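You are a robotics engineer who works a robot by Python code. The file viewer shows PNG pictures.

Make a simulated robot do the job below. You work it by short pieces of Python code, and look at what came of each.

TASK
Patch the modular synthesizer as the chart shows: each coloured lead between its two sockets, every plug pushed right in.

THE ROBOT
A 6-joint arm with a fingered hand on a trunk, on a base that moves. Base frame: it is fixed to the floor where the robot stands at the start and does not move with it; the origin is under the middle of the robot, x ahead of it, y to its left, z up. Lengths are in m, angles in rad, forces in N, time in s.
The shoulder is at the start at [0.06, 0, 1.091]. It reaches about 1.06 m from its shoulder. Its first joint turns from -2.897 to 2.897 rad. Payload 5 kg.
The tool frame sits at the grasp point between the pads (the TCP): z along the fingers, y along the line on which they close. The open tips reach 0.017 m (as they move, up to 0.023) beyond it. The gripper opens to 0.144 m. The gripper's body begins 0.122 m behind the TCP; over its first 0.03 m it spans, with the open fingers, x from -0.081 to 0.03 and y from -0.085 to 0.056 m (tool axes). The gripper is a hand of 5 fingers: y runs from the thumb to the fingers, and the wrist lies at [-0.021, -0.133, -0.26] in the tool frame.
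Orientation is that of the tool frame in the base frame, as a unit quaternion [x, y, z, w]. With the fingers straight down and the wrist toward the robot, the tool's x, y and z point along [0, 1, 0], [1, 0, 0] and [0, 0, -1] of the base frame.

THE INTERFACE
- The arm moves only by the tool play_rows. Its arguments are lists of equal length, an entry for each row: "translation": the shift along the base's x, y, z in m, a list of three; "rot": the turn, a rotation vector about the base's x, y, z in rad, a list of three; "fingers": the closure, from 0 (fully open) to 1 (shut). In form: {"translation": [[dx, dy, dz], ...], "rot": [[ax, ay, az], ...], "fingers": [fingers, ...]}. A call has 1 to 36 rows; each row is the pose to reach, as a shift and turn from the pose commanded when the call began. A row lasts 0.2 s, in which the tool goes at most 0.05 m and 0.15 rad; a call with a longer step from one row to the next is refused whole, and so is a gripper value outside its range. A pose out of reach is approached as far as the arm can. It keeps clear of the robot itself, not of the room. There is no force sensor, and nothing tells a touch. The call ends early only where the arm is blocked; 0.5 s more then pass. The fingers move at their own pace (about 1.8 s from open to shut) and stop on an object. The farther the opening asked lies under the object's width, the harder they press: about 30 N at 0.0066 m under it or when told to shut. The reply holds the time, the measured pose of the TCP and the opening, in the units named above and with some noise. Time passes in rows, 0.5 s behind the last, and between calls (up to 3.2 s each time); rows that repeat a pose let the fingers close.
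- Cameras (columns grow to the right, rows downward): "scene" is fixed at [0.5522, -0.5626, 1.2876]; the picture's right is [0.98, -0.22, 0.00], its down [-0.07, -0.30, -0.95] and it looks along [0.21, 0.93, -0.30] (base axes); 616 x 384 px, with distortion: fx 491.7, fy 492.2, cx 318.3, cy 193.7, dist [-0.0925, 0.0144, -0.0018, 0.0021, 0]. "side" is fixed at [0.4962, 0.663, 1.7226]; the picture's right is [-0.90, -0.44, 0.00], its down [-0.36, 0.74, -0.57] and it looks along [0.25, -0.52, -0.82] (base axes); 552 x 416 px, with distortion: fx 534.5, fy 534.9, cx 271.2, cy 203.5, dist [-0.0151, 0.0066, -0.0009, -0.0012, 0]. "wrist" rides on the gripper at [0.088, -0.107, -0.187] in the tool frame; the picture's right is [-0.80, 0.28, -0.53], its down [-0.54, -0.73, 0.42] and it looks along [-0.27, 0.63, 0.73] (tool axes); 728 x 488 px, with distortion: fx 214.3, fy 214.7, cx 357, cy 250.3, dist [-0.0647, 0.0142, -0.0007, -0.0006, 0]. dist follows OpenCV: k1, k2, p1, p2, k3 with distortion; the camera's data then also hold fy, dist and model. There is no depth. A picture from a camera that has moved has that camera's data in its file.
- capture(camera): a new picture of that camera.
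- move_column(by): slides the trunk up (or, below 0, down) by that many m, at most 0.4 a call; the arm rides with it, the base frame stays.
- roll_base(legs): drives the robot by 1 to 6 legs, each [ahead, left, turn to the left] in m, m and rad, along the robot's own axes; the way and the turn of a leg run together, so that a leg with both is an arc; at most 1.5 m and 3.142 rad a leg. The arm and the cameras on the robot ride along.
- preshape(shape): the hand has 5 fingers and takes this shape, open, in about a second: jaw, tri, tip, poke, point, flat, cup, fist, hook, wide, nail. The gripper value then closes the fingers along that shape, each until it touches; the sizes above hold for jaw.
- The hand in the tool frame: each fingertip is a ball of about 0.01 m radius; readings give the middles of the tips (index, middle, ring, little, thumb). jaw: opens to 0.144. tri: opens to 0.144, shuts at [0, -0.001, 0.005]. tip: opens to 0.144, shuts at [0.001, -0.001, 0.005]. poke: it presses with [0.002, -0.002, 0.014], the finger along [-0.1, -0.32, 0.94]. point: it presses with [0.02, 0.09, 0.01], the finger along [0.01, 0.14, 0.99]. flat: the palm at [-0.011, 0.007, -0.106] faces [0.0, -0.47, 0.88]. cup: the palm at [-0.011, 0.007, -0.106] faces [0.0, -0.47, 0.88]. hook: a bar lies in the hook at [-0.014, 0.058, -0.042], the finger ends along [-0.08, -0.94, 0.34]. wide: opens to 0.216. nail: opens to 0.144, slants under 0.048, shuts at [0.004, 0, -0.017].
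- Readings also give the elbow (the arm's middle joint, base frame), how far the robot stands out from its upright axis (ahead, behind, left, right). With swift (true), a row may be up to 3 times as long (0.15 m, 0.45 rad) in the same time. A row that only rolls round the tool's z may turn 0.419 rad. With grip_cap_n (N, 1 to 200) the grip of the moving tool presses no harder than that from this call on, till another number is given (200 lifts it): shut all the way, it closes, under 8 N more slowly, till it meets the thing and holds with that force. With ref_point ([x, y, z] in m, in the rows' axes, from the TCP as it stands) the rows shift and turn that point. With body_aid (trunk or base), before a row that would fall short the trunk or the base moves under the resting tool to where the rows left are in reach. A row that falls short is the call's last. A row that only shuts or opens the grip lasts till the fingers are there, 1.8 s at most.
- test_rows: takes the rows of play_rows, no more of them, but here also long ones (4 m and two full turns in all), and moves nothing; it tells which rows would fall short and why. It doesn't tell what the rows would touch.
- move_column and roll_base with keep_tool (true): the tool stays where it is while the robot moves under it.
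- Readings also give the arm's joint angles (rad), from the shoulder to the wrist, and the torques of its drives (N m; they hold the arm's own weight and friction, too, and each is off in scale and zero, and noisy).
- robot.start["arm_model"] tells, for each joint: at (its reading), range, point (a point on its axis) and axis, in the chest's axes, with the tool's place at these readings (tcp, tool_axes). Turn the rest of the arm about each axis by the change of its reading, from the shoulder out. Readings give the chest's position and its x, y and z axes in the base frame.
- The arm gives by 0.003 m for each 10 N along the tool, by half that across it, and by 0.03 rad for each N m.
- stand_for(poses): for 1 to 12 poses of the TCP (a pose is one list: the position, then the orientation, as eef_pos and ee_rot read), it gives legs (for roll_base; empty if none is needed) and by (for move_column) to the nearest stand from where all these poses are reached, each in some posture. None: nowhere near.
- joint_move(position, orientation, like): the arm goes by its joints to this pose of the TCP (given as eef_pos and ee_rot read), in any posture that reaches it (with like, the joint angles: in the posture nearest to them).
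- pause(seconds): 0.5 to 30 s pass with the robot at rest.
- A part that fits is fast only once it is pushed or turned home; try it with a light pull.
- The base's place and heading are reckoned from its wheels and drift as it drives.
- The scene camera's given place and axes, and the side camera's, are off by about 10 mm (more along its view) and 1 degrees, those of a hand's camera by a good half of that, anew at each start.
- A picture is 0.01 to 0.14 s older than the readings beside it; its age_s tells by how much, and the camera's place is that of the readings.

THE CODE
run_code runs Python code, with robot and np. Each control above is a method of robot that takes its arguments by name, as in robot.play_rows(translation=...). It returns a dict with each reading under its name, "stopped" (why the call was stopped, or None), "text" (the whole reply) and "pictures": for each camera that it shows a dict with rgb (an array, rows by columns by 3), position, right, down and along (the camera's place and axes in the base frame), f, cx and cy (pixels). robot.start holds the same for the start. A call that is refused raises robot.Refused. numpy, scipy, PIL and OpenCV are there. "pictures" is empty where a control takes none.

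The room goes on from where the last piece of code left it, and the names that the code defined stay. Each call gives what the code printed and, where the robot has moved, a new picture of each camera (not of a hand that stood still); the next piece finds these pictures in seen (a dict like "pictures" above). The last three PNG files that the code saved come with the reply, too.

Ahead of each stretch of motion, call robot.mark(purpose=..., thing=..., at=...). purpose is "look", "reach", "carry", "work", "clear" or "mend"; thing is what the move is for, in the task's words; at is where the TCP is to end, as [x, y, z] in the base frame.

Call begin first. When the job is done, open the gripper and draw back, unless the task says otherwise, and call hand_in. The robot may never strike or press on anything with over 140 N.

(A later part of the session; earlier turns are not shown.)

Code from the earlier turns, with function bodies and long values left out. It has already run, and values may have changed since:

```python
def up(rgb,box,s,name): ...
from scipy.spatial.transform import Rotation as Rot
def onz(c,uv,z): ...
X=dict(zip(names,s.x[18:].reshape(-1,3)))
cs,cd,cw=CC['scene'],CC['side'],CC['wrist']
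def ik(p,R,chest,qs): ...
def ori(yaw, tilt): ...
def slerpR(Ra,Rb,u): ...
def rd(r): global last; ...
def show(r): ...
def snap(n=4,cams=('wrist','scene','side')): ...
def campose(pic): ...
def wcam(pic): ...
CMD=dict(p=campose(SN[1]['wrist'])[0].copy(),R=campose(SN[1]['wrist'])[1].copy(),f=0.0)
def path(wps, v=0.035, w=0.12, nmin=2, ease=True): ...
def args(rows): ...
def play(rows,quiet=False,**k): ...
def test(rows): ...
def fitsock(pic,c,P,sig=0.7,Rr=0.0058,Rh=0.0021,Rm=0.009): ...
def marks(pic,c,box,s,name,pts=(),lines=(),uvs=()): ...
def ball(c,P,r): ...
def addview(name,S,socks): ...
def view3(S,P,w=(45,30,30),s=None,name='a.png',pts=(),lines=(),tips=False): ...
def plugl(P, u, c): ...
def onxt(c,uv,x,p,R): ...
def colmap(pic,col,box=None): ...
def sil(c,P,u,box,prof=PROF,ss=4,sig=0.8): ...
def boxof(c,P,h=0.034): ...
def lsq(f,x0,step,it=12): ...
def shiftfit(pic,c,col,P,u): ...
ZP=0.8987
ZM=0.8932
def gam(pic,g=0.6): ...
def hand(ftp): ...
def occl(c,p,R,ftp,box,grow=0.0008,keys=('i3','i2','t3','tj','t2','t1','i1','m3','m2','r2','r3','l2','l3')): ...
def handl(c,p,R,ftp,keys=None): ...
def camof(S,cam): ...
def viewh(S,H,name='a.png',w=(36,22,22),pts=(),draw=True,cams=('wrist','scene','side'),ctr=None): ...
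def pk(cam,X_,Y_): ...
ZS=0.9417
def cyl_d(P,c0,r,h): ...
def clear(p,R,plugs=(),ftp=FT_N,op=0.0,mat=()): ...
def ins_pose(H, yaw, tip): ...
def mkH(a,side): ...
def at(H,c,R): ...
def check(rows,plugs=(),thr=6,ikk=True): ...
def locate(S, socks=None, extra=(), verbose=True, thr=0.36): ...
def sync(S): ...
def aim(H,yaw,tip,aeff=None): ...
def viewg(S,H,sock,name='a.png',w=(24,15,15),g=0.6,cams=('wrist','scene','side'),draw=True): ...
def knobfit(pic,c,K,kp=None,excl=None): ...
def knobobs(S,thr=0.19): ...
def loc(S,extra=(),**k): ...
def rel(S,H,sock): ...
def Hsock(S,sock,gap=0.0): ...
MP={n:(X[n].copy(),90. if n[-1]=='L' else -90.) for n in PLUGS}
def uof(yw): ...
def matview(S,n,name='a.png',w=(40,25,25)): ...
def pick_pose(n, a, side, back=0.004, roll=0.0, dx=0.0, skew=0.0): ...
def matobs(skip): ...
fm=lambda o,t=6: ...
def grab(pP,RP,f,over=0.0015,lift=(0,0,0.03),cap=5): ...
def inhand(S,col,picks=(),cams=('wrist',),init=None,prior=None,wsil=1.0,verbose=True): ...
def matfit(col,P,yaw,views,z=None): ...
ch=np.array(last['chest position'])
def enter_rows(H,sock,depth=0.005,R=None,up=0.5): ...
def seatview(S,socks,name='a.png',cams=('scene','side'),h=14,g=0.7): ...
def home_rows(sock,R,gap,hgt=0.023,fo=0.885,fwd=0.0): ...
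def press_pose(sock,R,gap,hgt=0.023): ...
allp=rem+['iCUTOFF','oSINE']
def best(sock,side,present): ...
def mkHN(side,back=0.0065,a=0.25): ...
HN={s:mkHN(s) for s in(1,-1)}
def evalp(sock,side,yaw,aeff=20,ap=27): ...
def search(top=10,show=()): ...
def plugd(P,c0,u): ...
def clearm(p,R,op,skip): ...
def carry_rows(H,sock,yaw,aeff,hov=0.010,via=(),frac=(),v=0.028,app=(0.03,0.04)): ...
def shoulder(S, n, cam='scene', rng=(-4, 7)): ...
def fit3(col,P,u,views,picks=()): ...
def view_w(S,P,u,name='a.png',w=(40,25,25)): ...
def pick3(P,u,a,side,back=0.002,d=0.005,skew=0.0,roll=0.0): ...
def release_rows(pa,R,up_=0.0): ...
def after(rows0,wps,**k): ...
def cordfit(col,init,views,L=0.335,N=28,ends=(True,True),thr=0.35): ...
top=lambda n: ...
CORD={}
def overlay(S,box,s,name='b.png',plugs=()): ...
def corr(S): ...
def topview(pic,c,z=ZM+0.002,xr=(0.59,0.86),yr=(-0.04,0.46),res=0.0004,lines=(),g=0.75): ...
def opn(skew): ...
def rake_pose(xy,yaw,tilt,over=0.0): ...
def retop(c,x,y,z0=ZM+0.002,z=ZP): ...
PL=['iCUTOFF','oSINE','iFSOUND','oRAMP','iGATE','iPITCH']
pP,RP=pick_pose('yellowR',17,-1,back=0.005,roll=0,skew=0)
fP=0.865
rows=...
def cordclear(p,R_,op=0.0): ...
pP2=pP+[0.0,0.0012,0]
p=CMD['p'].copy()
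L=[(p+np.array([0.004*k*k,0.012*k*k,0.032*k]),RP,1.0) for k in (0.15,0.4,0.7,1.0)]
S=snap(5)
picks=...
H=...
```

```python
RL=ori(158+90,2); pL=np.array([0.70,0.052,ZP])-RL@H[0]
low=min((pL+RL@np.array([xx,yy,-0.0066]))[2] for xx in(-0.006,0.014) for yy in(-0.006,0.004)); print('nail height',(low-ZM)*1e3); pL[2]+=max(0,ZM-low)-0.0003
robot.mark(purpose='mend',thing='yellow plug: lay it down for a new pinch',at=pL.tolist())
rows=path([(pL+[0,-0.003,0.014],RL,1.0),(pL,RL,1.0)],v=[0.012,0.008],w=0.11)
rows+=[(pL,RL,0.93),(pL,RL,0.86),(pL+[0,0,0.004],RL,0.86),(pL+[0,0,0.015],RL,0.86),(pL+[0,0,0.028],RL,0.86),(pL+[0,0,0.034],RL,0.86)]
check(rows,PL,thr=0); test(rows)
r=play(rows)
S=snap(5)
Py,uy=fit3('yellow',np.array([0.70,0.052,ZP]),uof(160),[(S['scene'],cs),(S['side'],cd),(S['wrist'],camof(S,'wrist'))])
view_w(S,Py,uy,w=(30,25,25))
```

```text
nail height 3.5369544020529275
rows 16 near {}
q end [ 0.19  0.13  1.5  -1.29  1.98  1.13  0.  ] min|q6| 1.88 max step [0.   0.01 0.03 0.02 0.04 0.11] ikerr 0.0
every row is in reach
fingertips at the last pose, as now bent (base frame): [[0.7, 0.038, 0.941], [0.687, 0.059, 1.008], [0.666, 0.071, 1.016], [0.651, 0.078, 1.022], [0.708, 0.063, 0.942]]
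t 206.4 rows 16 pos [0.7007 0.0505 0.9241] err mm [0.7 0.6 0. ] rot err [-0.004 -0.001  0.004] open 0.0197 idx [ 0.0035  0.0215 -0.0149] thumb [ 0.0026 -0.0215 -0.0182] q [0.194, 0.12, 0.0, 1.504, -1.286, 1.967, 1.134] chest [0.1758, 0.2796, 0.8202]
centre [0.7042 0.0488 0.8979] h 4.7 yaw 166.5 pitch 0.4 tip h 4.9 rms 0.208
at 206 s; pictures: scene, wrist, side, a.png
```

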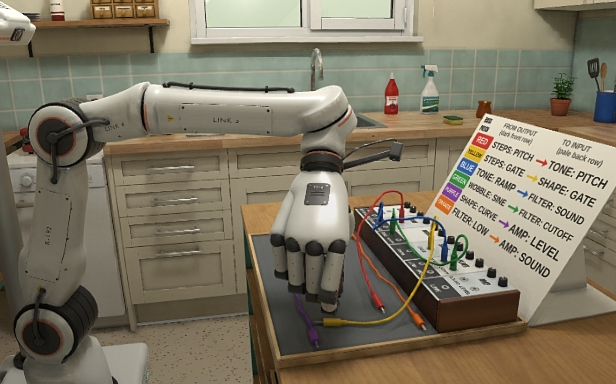

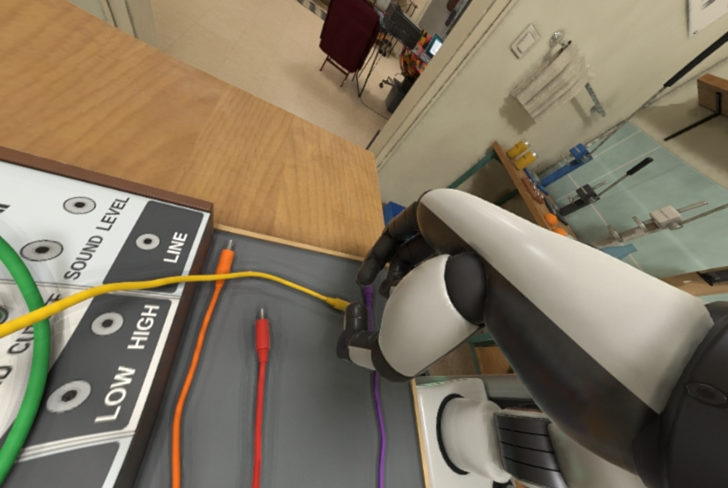

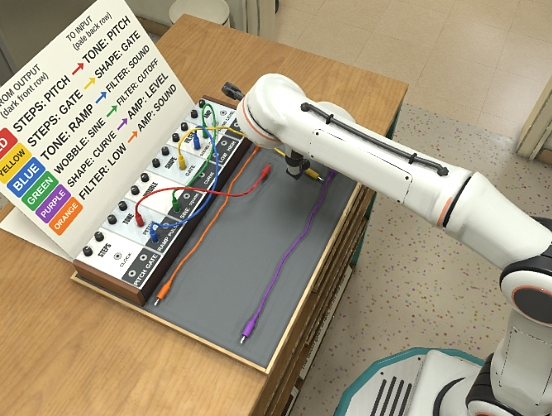

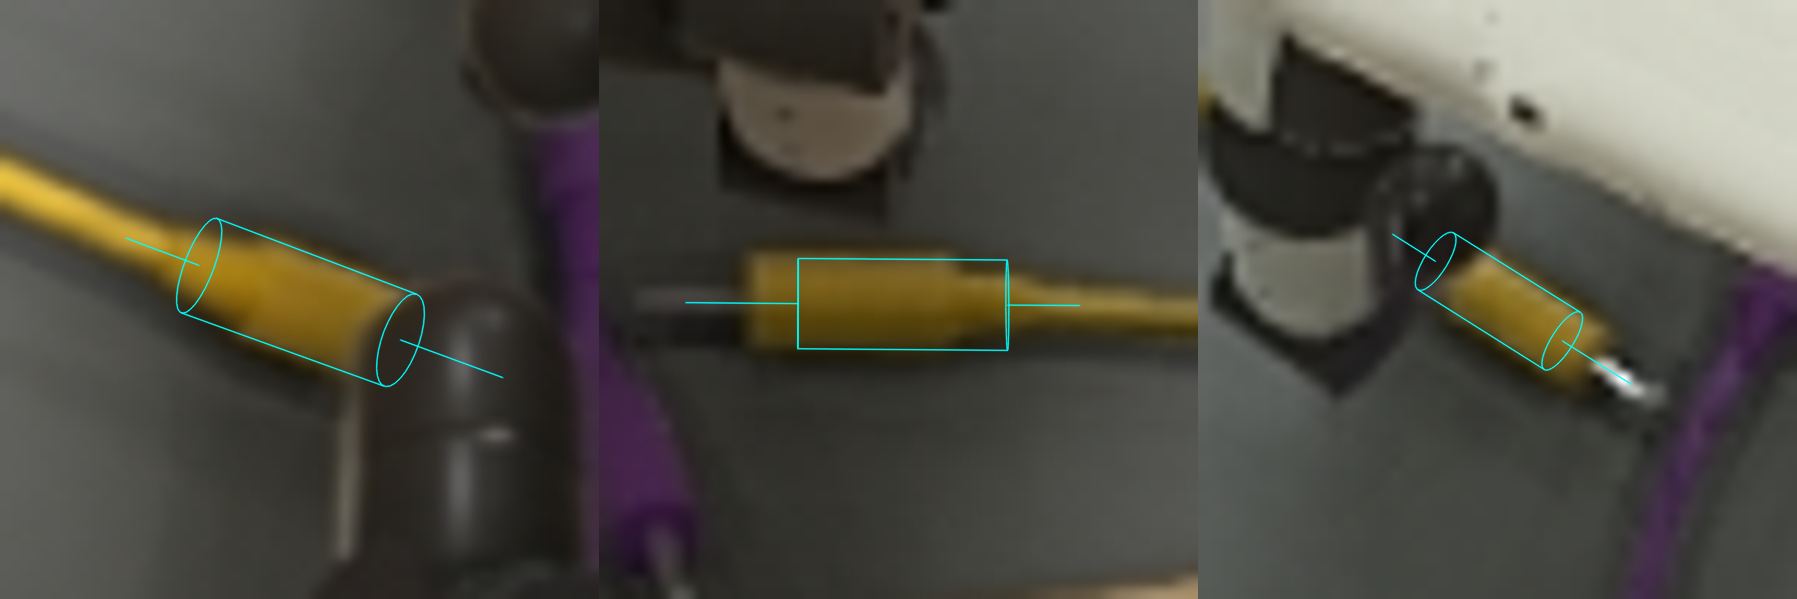

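```python
o=matfit('yellow',np.array([0.6984,0.0502,ZP]),166.5,[(S['scene'],cs)]); print(o)
tip=onz(cs,pk('scene',637,300),ZP); fr=onz(cs,pk('scene',748,301),ZP); tip2=onz(cd,pk('side',1662,399),ZP); print(tip,fr,tip2)
MP['yellowR']=(np.array([0.6984,0.0506,ZP]),166.0)
pP,RP=pick_pose('yellowR',15,1,back=0.004,roll=0,skew=-14); hov=pP+[0,0,0.022]; fP=0.86; print(fm(clearm(pP,RP,0.02,'yellowR'),8))
R0=CMD['R'].copy(); p0=CMD['p'].copy()
def roll_rows(ang,step=0.33):
    n=int(np.ceil(abs(ang)/step))+2; sp=np.ones(n); sp[[0,-1]]=0.35; sp[[1,-2]]=0.75; u=np.cumsum(sp)/sp.sum()*ang
    return [(CMD['p'].copy(),CMD['R']@Rot.from_euler('z',a).as_matrix(),CMD['f']) for a in u]
rr=roll_rows(-np.radians(160))
rows=after(rr,[(hov,RP,fP)],v=0.015,w=0.12)
check(rr+rows,PL); test(rr+rows); print([fm(cordclear(p_,R_,0.02),25) for p_,R_,f_ in rr+rows+[(pP,RP,0)]])
robot.mark(purpose='reach',thing='yellow lead, second plug',at=pP.tolist())
r=play(rr+rows)
S=snap(5); matview(S,'yellowR',w=(30,25,25)); print((campose(S['wrist'])[0]-CMD['p'])*1e3)
```

```text
(array([0.6987, 0.0494, 0.8987]), 164.73800146646786, 0.0749856560979066)
[0.672  0.056  0.8987] [0.6854 0.0526 0.8987] [0.6721 0.0562 0.8987]
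{'purpleR': (6.1, 'tj'), 'mat': (1.4, 't3')}
rows 17 near {}
q end [ 0.68  0.52  1.04 -0.33  2.45 -2.51  0.  ] min|q6| 0.95 max step [0.11 0.11 0.12 0.35 0.27 0.55] ikerr 0.0
every row is in reach
fingertips at the last pose, as now bent (base frame): [[0.712, 0.069, 0.925], [0.725, 0.032, 0.971], [0.746, 0.016, 0.976], [0.76, 0.006, 0.981], [0.693, 0.03, 0.928]]
[{}, {}, {}, {}, {}, {}, {}, {}, {}, {}, {}, {}, {}, {}, {}, {}, {}, {'yellow': (17.4, 'l1')}]
t 210.6 rows 17 pos [0.7014 0.0516 0.9104] err mm [-0.4  1.2  1.3] rot err [ 0.009  0.003 -0.004] open 0.0197 idx [ 0.0035  0.0215 -0.0149] thumb [ 0.0026 -0.0215 -0.0182] q [0.682, 0.515, 0.0, 1.038, -0.323, 2.459, -2.508] chest [0.176, 0.279, 0.8202]
[1.8589 0.7247 0.1619]
at 211 s; pictures: scene, wrist, side, a.png
```

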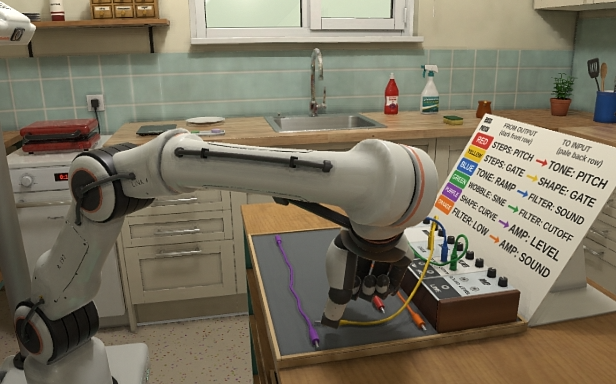

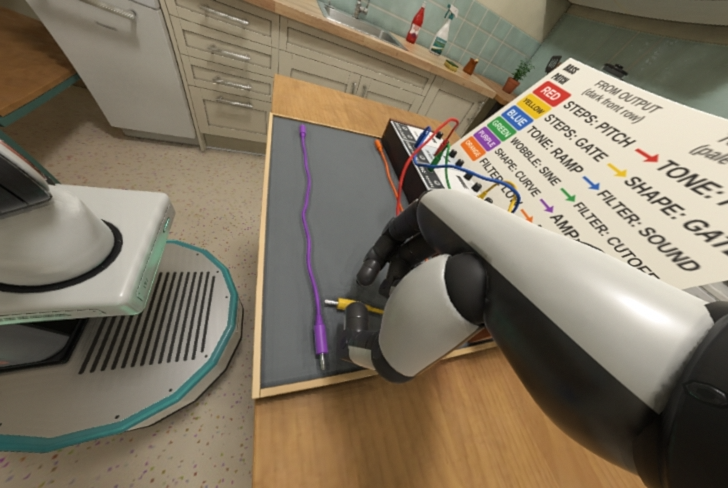

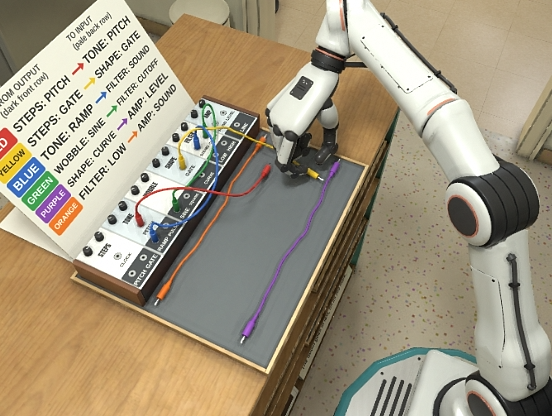

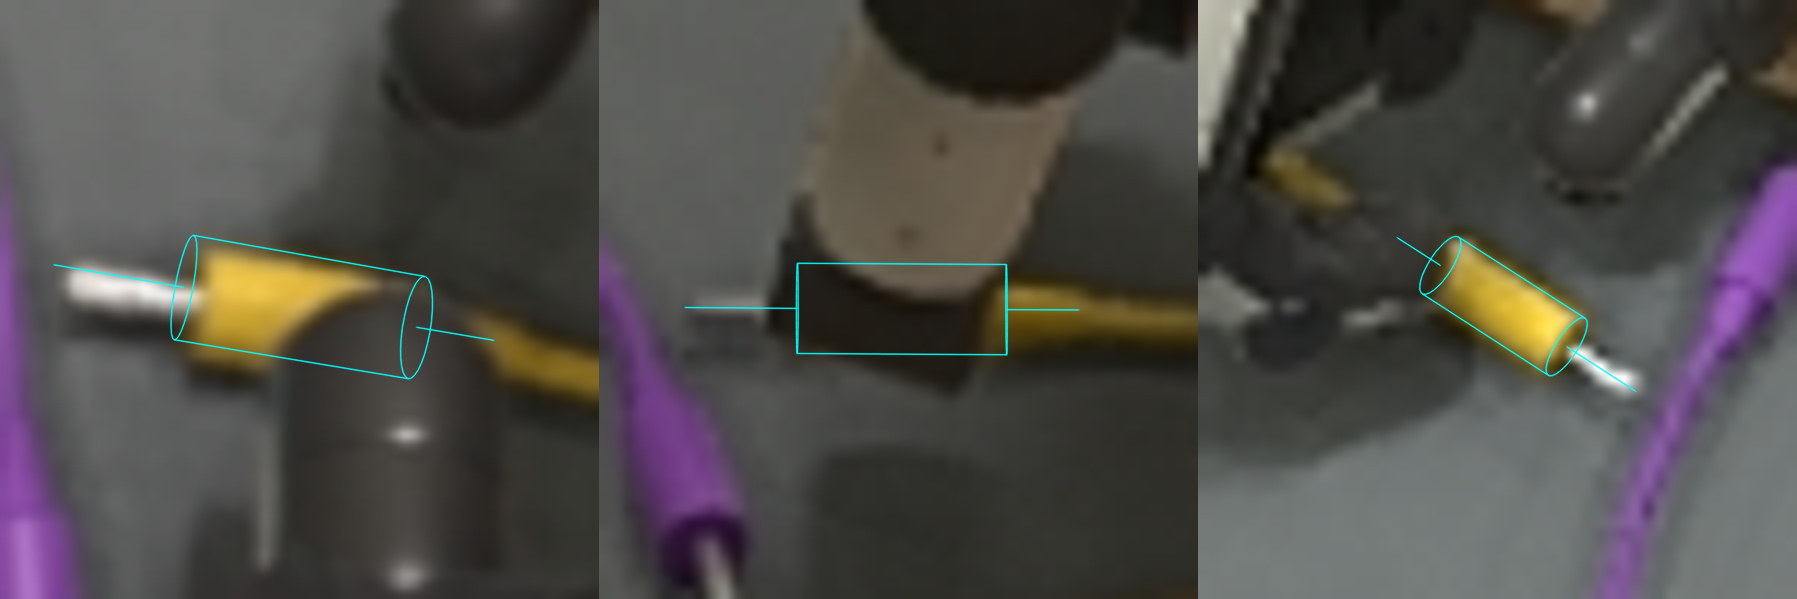

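```python
pP2=pP+[-0.0008,-0.0025,0]
L=grab(pP2,RP,fP,over=0.0012)
r=play([(CMD['p'],CMD['R'],1.0)]*2,grip_cap_n=15)
robot.mark(purpose='carry',thing='yellow lead, second plug to STEPS: GATE',at=(X['oGATE']+[0,0,0.04]).tolist())
p=CMD['p'].copy(); L=[(p+np.array([0.0*k*k,0.014*k*k,0.032*k]),slerpR(RP,ori(55,8),k*k),1.0) for k in (0.15,0.4,0.7,1.0)]
r=play(L)
S=snap(5)
H=inhand(S,'yellow',cams=('wrist','side'),init=mkHN(1,0.005,0.3),prior=np.array([.003,.001,.0012,.15,.1]))
viewg(S,H,'oGATE',w=(24,20,18)); MP.pop('yellowR')
```

```text
t 211.9 rows 5 pos [0.7014 0.0483 0.8854] err mm [ 0.4  0.4 -0.5] rot err [ 0.009  0.003 -0.004] open 0.0199 idx [ 0.0035  0.0215 -0.0149] thumb [ 0.0026 -0.0215 -0.0182] q [0.688, 0.511, 0.0, 1.1, -0.276, 2.377, -2.485] chest [0.1759, 0.279, 0.8203]
 torques [0.4, -29.78, -0.64, -14.88, 2.09, 1.77, 0.03]
t 212.6 rows 1 pos [0.7015 0.0485 0.8854] err mm [ 0.5  0.6 -0.5] rot err [ 0.009  0.003 -0.004] open 0.0067 idx [ 0.0043  0.0136 -0.0147] thumb [ 0.003  -0.0162 -0.0184] q [0.688, 0.511, 0.0, 1.1, -0.276, 2.375, -2.485] chest [0.176, 0.2791, 0.8202]
t 213.5 rows 2 pos [0.7014 0.0483 0.8854] err mm [ 0.4  0.4 -0.5] rot err [ 0.007  0.003 -0.003] open 0.0037 idx [ 0.0048  0.0107 -0.0164] thumb [ 0.0033 -0.0145 -0.0182] q [0.688, 0.511, 0.0, 1.1, -0.276, 2.375, -2.485] chest [0.1759, 0.2791, 0.8203]
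t 214.8 rows 4 pos [0.7031 0.0618 0.9177] err mm [ 2.1 -0.1 -0.2] rot err [ 0.003  0.01  -0.002] open 0.0013 idx [ 0.0046  0.01   -0.0151] thumb [ 0.0029 -0.0148 -0.0177] q [0.691, 0.342, 0.0, 1.244, -0.099, 2.133, -2.286] chest [0.1759, 0.2792, 0.8202]
centre [ 5.  -2.  -8.8] a 11.9 b -3.2 tip [31.3 -3.5 -3.2] pick res []
at 215 s; pictures: scene, wrist, side, a.png
```

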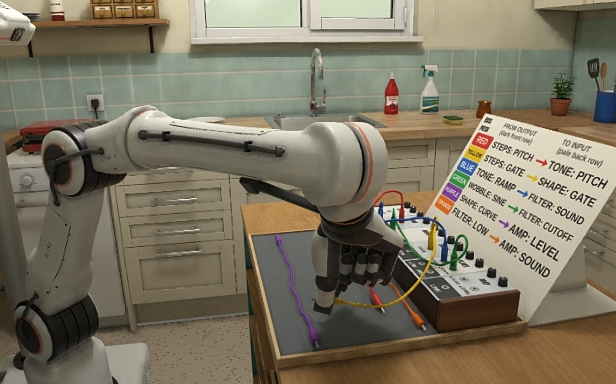

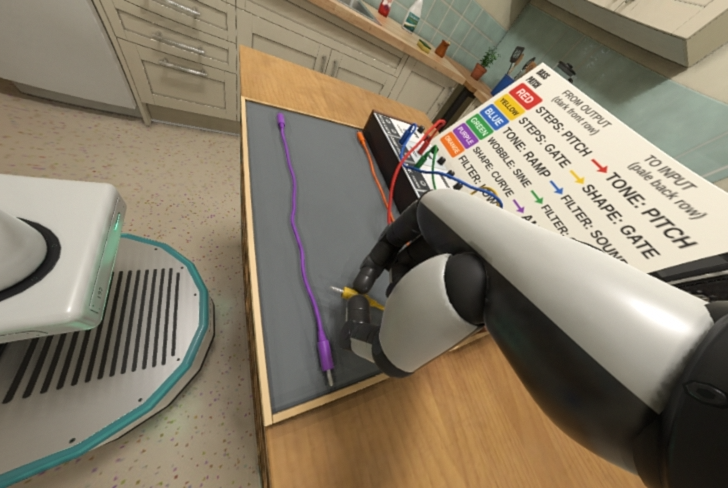

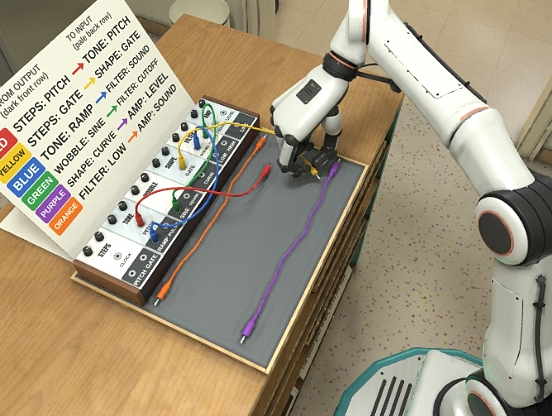

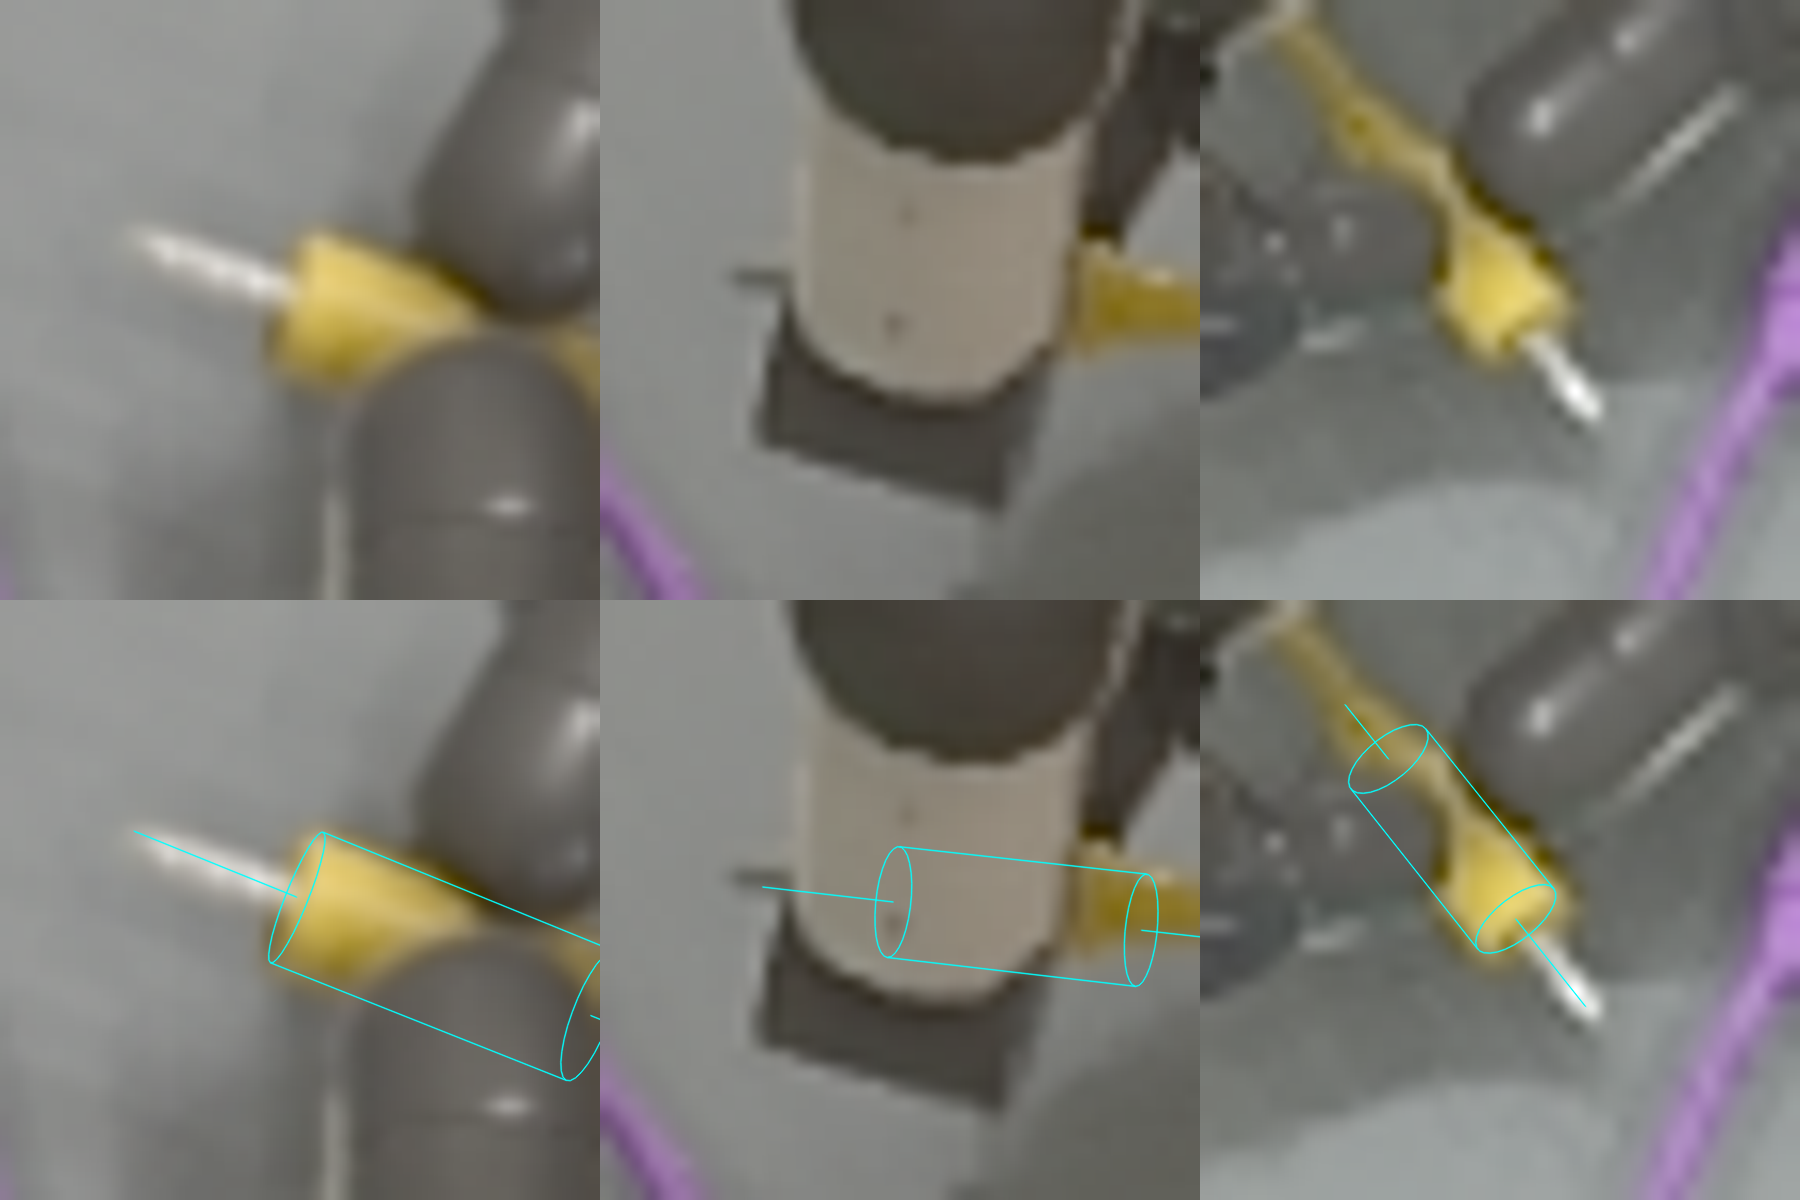

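```python
import inspect
names=['aim','path','after','play','test','check','snap','locate','knobobs','viewg','inhand','corr','sync','enter_rows','shoulder','seatview','release_rows','press_pose','pick_pose','grab','matview','clear','clearm','cordclear','ori','rel','pk','Hsock','rake_pose','topview','overlay','matfit','top','fm']
S=snap()
up(gam(S['scene'],0.8),(100,60,616,384),3,'a.png'); up(gam(S['side'],0.8),(100,80,500,416),3,'b.png'); up(gam(S['wrist'],0.8),(0,0,728,488),2,'c.png')
```

```text
at 215 s; pictures: a.png, b.png, c.png
```

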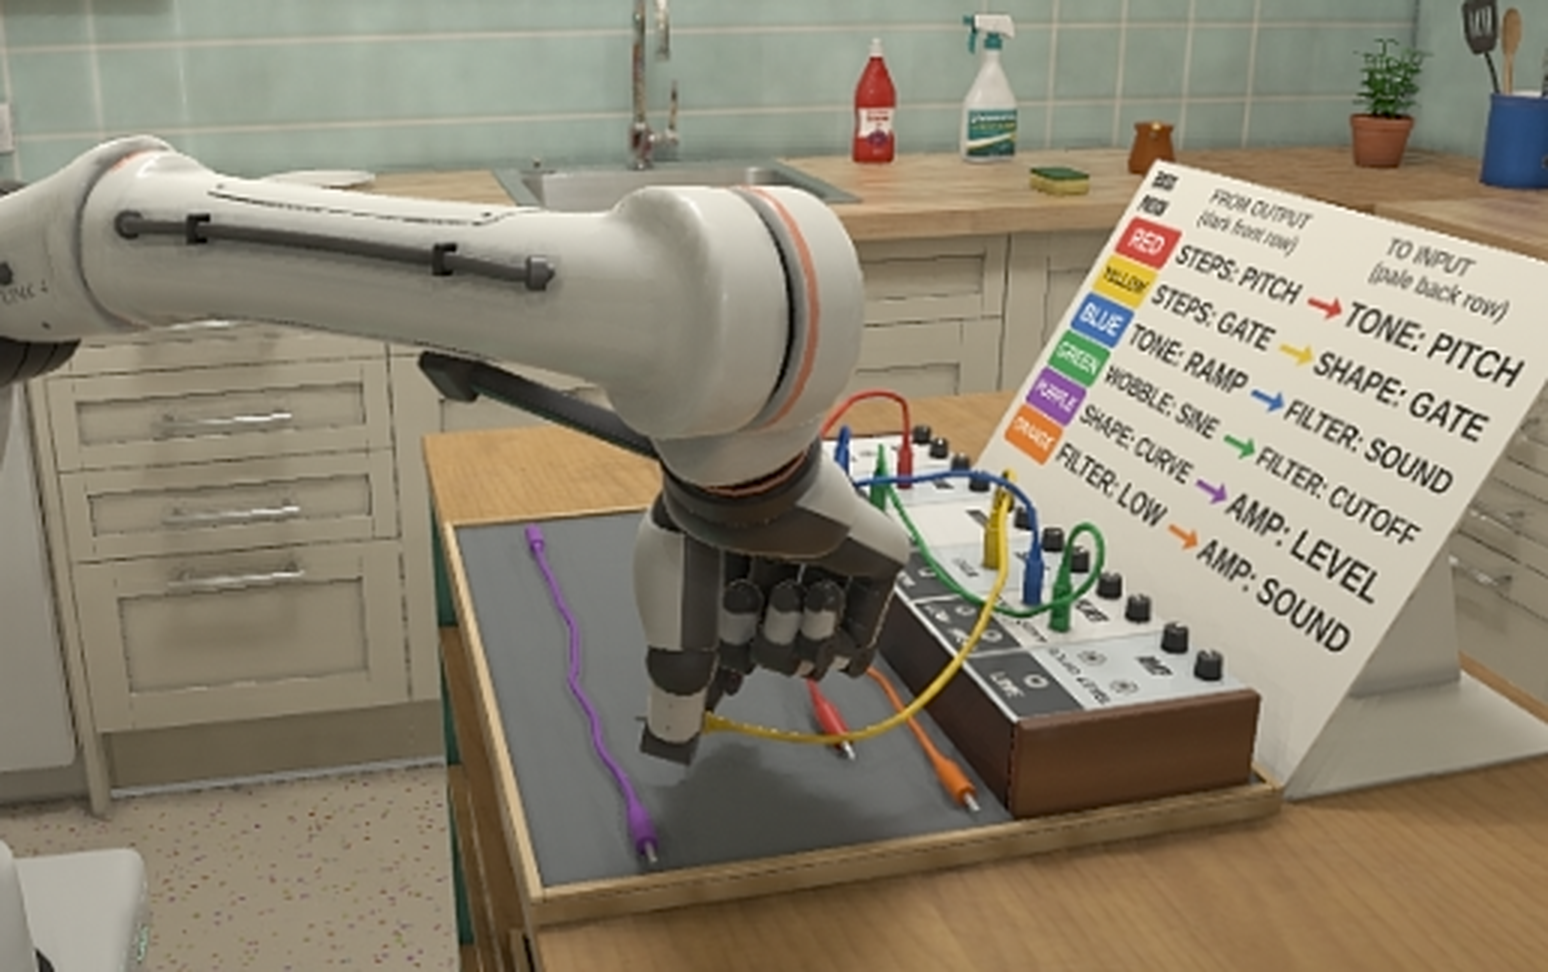

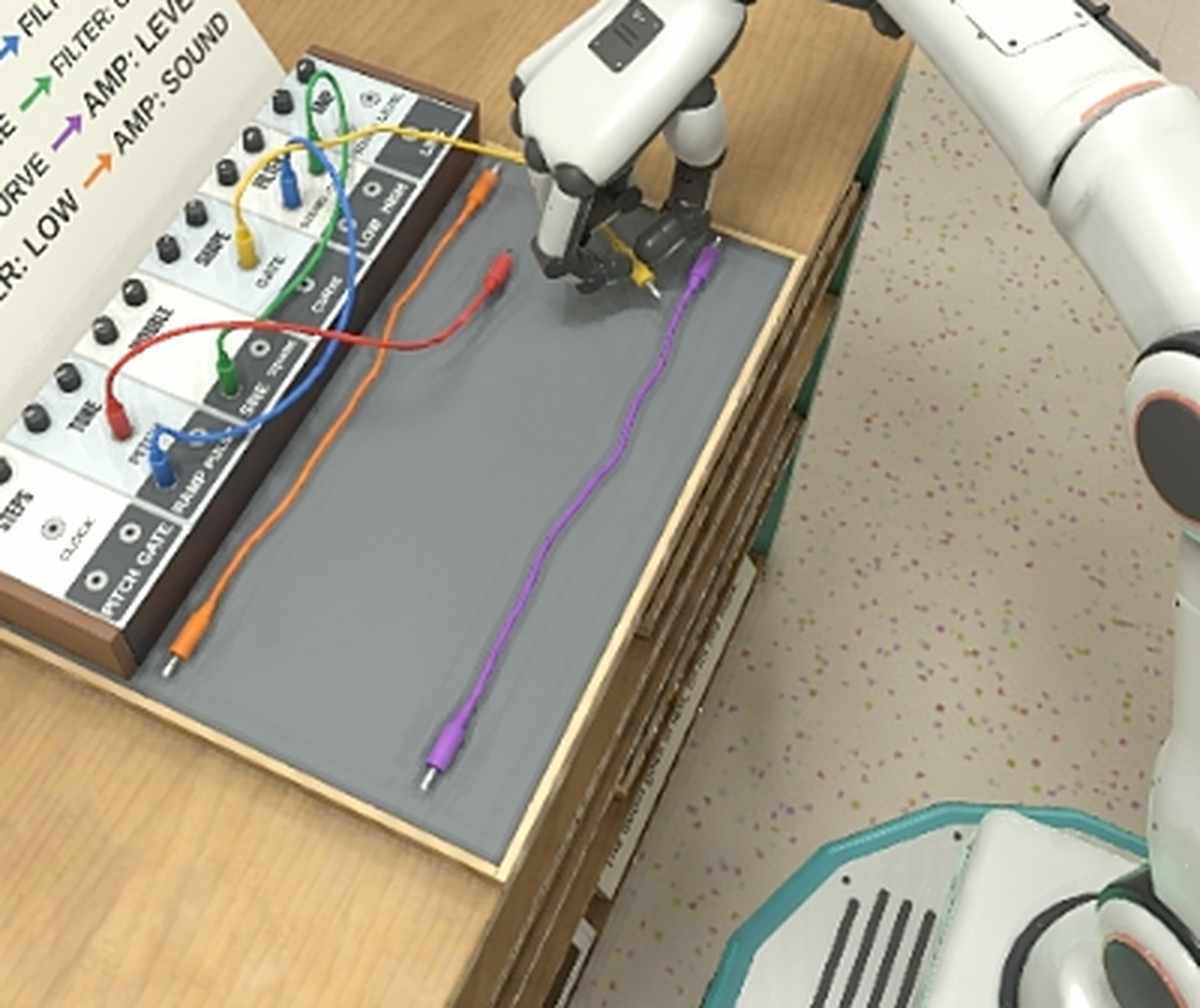

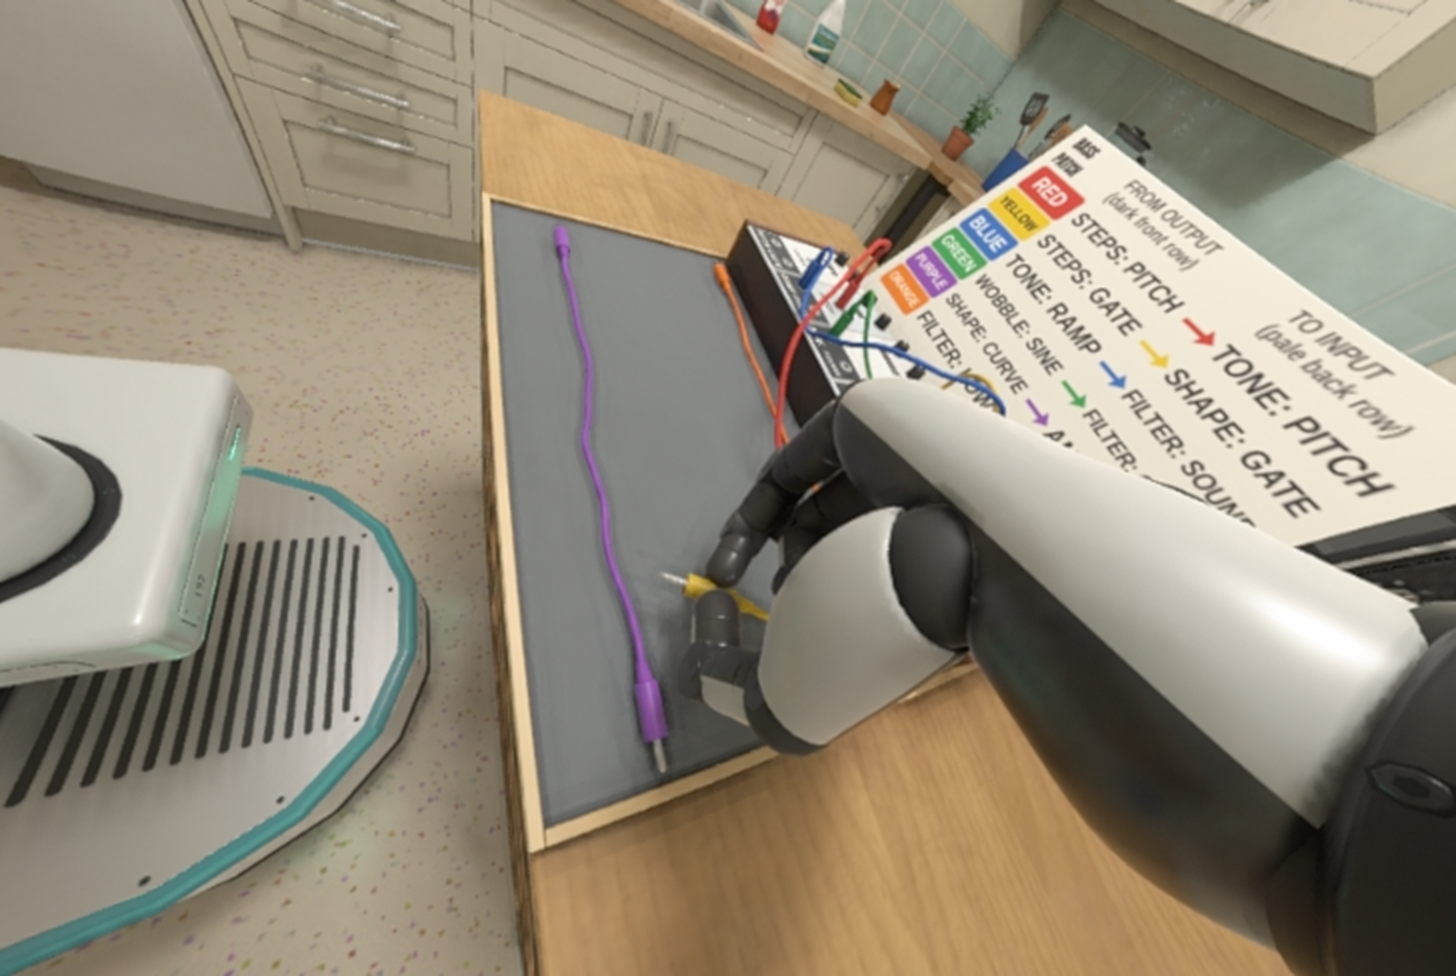

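```python
for k,v in CORD.items(): print(k,len(v),((v[::max(1,len(v)//10)]-[0,0,ZS])*1e3).round(0).tolist())
for yaw in (0,5,10,15,20,25,30):
    pF,RF=aim(H,yaw,X['oGATE']+[0,0,0.009],19)
    pS=pF-[0,0,0.009+0.014]
    print(yaw,pF.round(4),fm(clear(pS,RF,PL),10),ik(pF,RF,np.array(last['chest position']),np.array(last['joint angles']))[0].round(2),cordclear(pS,RF))
```

```text
blue 28 [[911.0, 123.0, 35.0], [904.0, 123.0, 59.0], [887.0, 129.0, 74.0], [867.0, 140.0, 76.0], [849.0, 155.0, 70.0], [834.0, 172.0, 63.0], [824.0, 192.0, 55.0], [819.0, 211.0, 43.0], [822.0, 230.0, 29.0], [828.0, 249.0, 18.0], [836.0, 270.0, 11.0], [847.0, 290.0, 10.0], [861.0, 307.0, 16.0], [870.0, 325.0, 27.0]]
green 28 [[911.0, 90.0, 35.0], [915.0, 85.0, 57.0], [917.0, 66.0, 61.0], [910.0, 58.0, 43.0], [900.0, 69.0, 25.0], [892.0, 87.0, 12.0], [884.0, 108.0, 5.0], [877.0, 130.0, 3.0], [871.0, 152.0, 7.0], [866.0, 173.0, 16.0], [862.0, 192.0, 28.0], [858.0, 212.0, 39.0], [860.0, 234.0, 44.0], [868.0, 254.0, 42.0]]
red 28 [[910.0, 316.0, 35.0], [907.0, 310.0, 57.0], [894.0, 297.0, 72.0], [876.0, 283.0, 80.0], [857.0, 269.0, 81.0], [838.0, 256.0, 75.0], [822.0, 242.0, 64.0], [806.0, 229.0, 51.0], [793.0, 216.0, 36.0], [785.0, 200.0, 20.0], [782.0, 183.0, 3.0], [782.0, 165.0, -13.0], [783.0, 144.0, -25.0], [782.0, 121.0, -33.0]]
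yellow 28 [[911.0, 176.0, 35.0], [913.0, 169.0, 58.0], [906.0, 150.0, 70.0], [893.0, 130.0, 69.0], [881.0, 112.0, 58.0], [872.0, 94.0, 45.0], [862.0, 78.0, 31.0], [849.0, 66.0, 14.0], [835.0, 55.0, -2.0], [820.0, 43.0, -16.0], [802.0, 31.0, -28.0], [782.0, 24.0, -37.0], [759.0, 21.0, -43.0], [735.0, 19.0, -44.0]]
0 [0.8721 0.3559 0.9794] {'case': (6.5, 't3')} [-0.57  0.42  0.    1.37 -1.88  1.69 -0.08] {'blue': (35.0, 't3'), 'green': (101.4, 't3'), 'red': (53.5, 'i3'), 'yellow': (188.1, 'i3')}
5 [0.8733 0.3562 0.9794] {'case': (6.5, 't3')} [-0.57  0.35  0.    1.46 -1.86  1.57 -0.02] {'blue': (34.1, 't3'), 'green': (100.3, 't3'), 'red': (55.1, 'i3'), 'yellow': (189.3, 'i3')}
10 [0.8744 0.3565 0.9794] {'case': (6.5, 't3')} [-0.56  0.29  0.    1.55 -1.84  1.46  0.04] {'blue': (33.1, 't3'), 'green': (99.2, 't3'), 'red': (56.3, 'i3'), 'yellow': (190.5, 'i3')}
15 [0.8755 0.3569 0.9794] {'case': (6.5, 't3')} [-0.55  0.23  0.    1.64 -1.83  1.34  0.09] {'blue': (32.2, 't3'), 'green': (98.1, 't3'), 'red': (57.5, 'i3'), 'yellow': (190.1, 't3')}
20 [0.8765 0.3574 0.9794] {'case': (6.5, 't3')} [-0.54  0.16  0.    1.71 -1.82  1.22  0.14] {'blue': (31.2, 't3'), 'green': (97.0, 't3'), 'red': (58.7, 'i3'), 'yellow': (189.0, 't3')}
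25 [0.8775 0.358  0.9794] {'case': (6.5, 't3')} [-0.52  0.11  0.    1.78 -1.81  1.09  0.18] {'blue': (30.2, 't3'), 'green': (95.8, 't3'), 'red': (59.9, 'i3'), 'yellow': (187.9, 't3')}
30 [0.8785 0.3587 0.9794] {'case': (6.5, 't3')} [-0.49  0.05  0.    1.85 -1.82  0.97  0.23] {'blue': (29.2, 't3'), 'green': (94.0, 't3'), 'red': (61.0, 'i3'), 'yellow': (186.7, 't3')}
at 215 s; pictures: none, as the robot has not moved
```

```python
pF,RF=aim(H,10,X['oGATE']+[0,0,0.009],19)
R0=CMD['R']
wps=[((0.735,0.16,0.99),slerpR(R0,RF,0.35),1.0),((0.785,0.28,1.03),slerpR(R0,RF,0.72),1.0),(pF+[-0.03,0.003,0.04],slerpR(R0,RF,0.95),1.0),(pF+[-0.004,0.001,0.016],RF,1.0),(pF,RF,1.0)]
rows=path(wps,v=[0.03,0.03,0.025,0.015,0.008],w=0.11)
check(rows,PL,thr=15)
for k,(p,R,f) in enumerate(rows):
    cc=cordclear(p,R); tail=p+R@(H[0]-H[1]*0.022)
    print(k,p.round(3),{c:cc[c] for c in('red','blue')},'tail dist',np.linalg.norm(tail-top('iGATE')).round(3))
test(rows)
```

```text
rows 21 near {}
q end [-0.56  0.29  1.55 -1.84  1.46  0.04  0.  ] min|q6| 1.06 max step [0.14 0.1  0.07 0.24 0.15 0.24] ikerr 0.0
0 [0.703 0.067 0.923] {'red': (59.4, 'm1'), 'blue': (101.6, 'm1')} tail dist 0.232
1 [0.707 0.081 0.936] {'red': (64.9, 'i2'), 'blue': (91.6, 'm1')} tail dist 0.22
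2 [0.713 0.099 0.951] {'red': (62.6, 'i1'), 'blue': (78.2, 'm1')} tail dist 0.205
3 [0.72  0.119 0.966] {'red': (55.3, 'i1'), 'blue': (64.5, 'm1')} tail dist 0.192
4 [0.727 0.138 0.979] {'red': (48.1, 'i2'), 'blue': (54.3, 'm1')} tail dist 0.182
5 [0.735 0.159 0.989] {'red': (40.3, 'i2'), 'blue': (50.1, 'm1')} tail dist 0.173
6 [0.742 0.18  0.999] {'red': (35.0, 'i2'), 'blue': (51.9, 'i2')} tail dist 0.167
7 [0.751 0.202 1.01 ] {'red': (34.4, 'i2'), 'blue': (53.9, 'i2')} tail dist 0.165
8 [0.76  0.225 1.019] {'red': (38.1, 'i2'), 'blue': (63.4, 'i2')} tail dist 0.166
9 [0.769 0.248 1.026] {'red': (43.7, 'i2'), 'blue': (73.9, 'i3')} tail dist 0.17
10 [0.78 0.27 1.03] {'red': (50.2, 'i2'), 'blue': (81.2, 'i2')} tail dist 0.176
11 [0.792 0.292 1.03 ] {'red': (58.1, 'i2'), 'blue': (69.0, 'i2')} tail dist 0.182
12 [0.806 0.318 1.028] {'red': (69.3, 'i3'), 'blue': (59.1, 'i2')} tail dist 0.192
13 [0.822 0.342 1.025] {'red': (77.8, 'i2'), 'blue': (58.6, 'i2')} tail dist 0.204
14 [0.837 0.357 1.022] {'red': (80.5, 'i2'), 'blue': (58.4, 'i3')} tail dist 0.211
15 [0.85  0.359 1.016] {'red': (74.2, 'i3'), 'blue': (52.1, 'i3')} tail dist 0.208
16 [0.863 0.358 1.006] {'red': (64.7, 'i3'), 'blue': (43.3, 'i3')} tail dist 0.201
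17 [0.871 0.357 0.995] {'red': (58.3, 'i3'), 'blue': (35.8, 't3')} tail dist 0.197
18 [0.873 0.357 0.987] {'red': (55.7, 'i3'), 'blue': (31.6, 't3')} tail dist 0.194
19 [0.874 0.357 0.981] {'red': (54.3, 'i3'), 'blue': (29.8, 't3')} tail dist 0.193
20 [0.874 0.356 0.979] {'red': (54.0, 'i3'), 'blue': (29.4, 't3')} tail dist 0.193
every row is in reach
fingertips at the last pose, as now bent (base frame): [[0.882, 0.374, 0.981], [0.857, 0.429, 1.018], [0.852, 0.43, 1.044], [0.849, 0.43, 1.062], [0.857, 0.372, 0.982]]
at 215 s; pictures: scene, wrist, side
```

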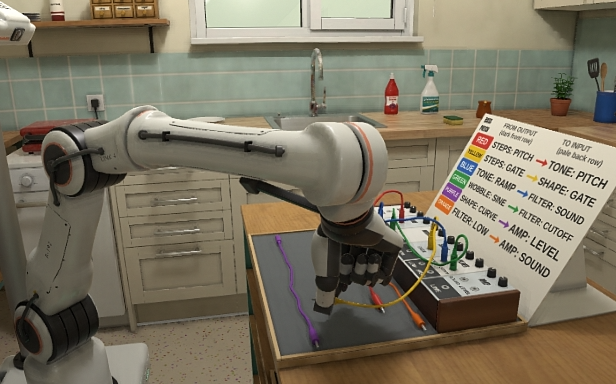

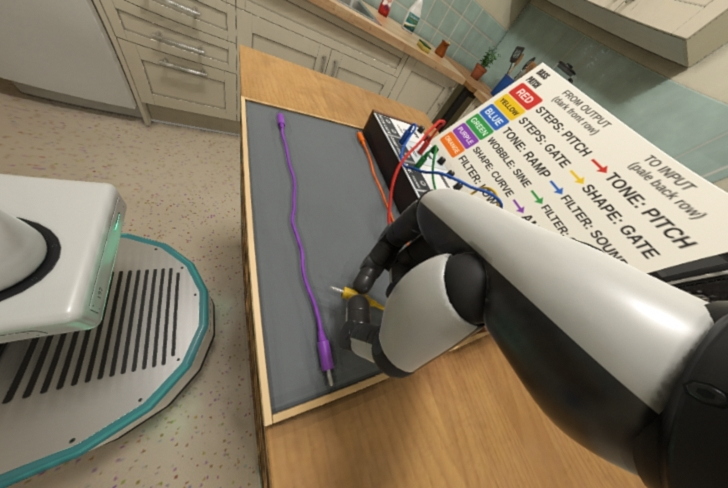

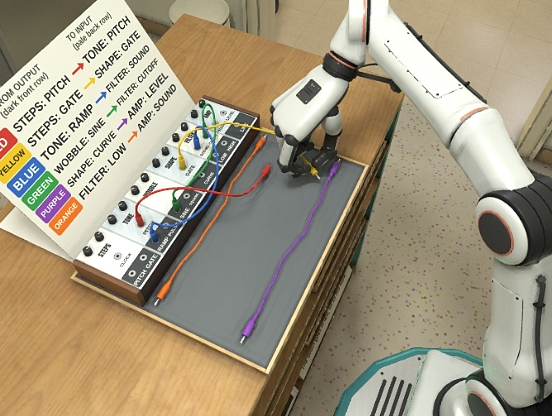

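```python
robot.mark(purpose='carry',thing='yellow lead, second plug, to STEPS: GATE',at=[float(v) for v in pF])
rows=path(wps[:2],v=0.03,w=0.11)
r=play(rows)
S=snap()
up(gam(S['scene'],0.8),(300,130,560,330),5,'a.png'); up(gam(S['side'],0.8),(90,80,360,320),4,'b.png'); up(gam(S['wrist'],0.8),(0,0,728,488),2,'c.png')
```

```text
t 218.6 rows 13 pos [0.7858 0.2794 1.0306] err mm [ 0.8 -0.6  0.6] rot err [0.    0.004 0.   ] open 0.0018 idx [ 0.0046  0.01   -0.0151] thumb [ 0.0029 -0.0148 -0.0177] q [-0.325, -0.157, 0.0, 1.698, -1.091, 1.129, -0.438] chest [0.1756, 0.28, 0.8202]
at 219 s; pictures: scene, wrist, side, a.png, b.png, c.png
```

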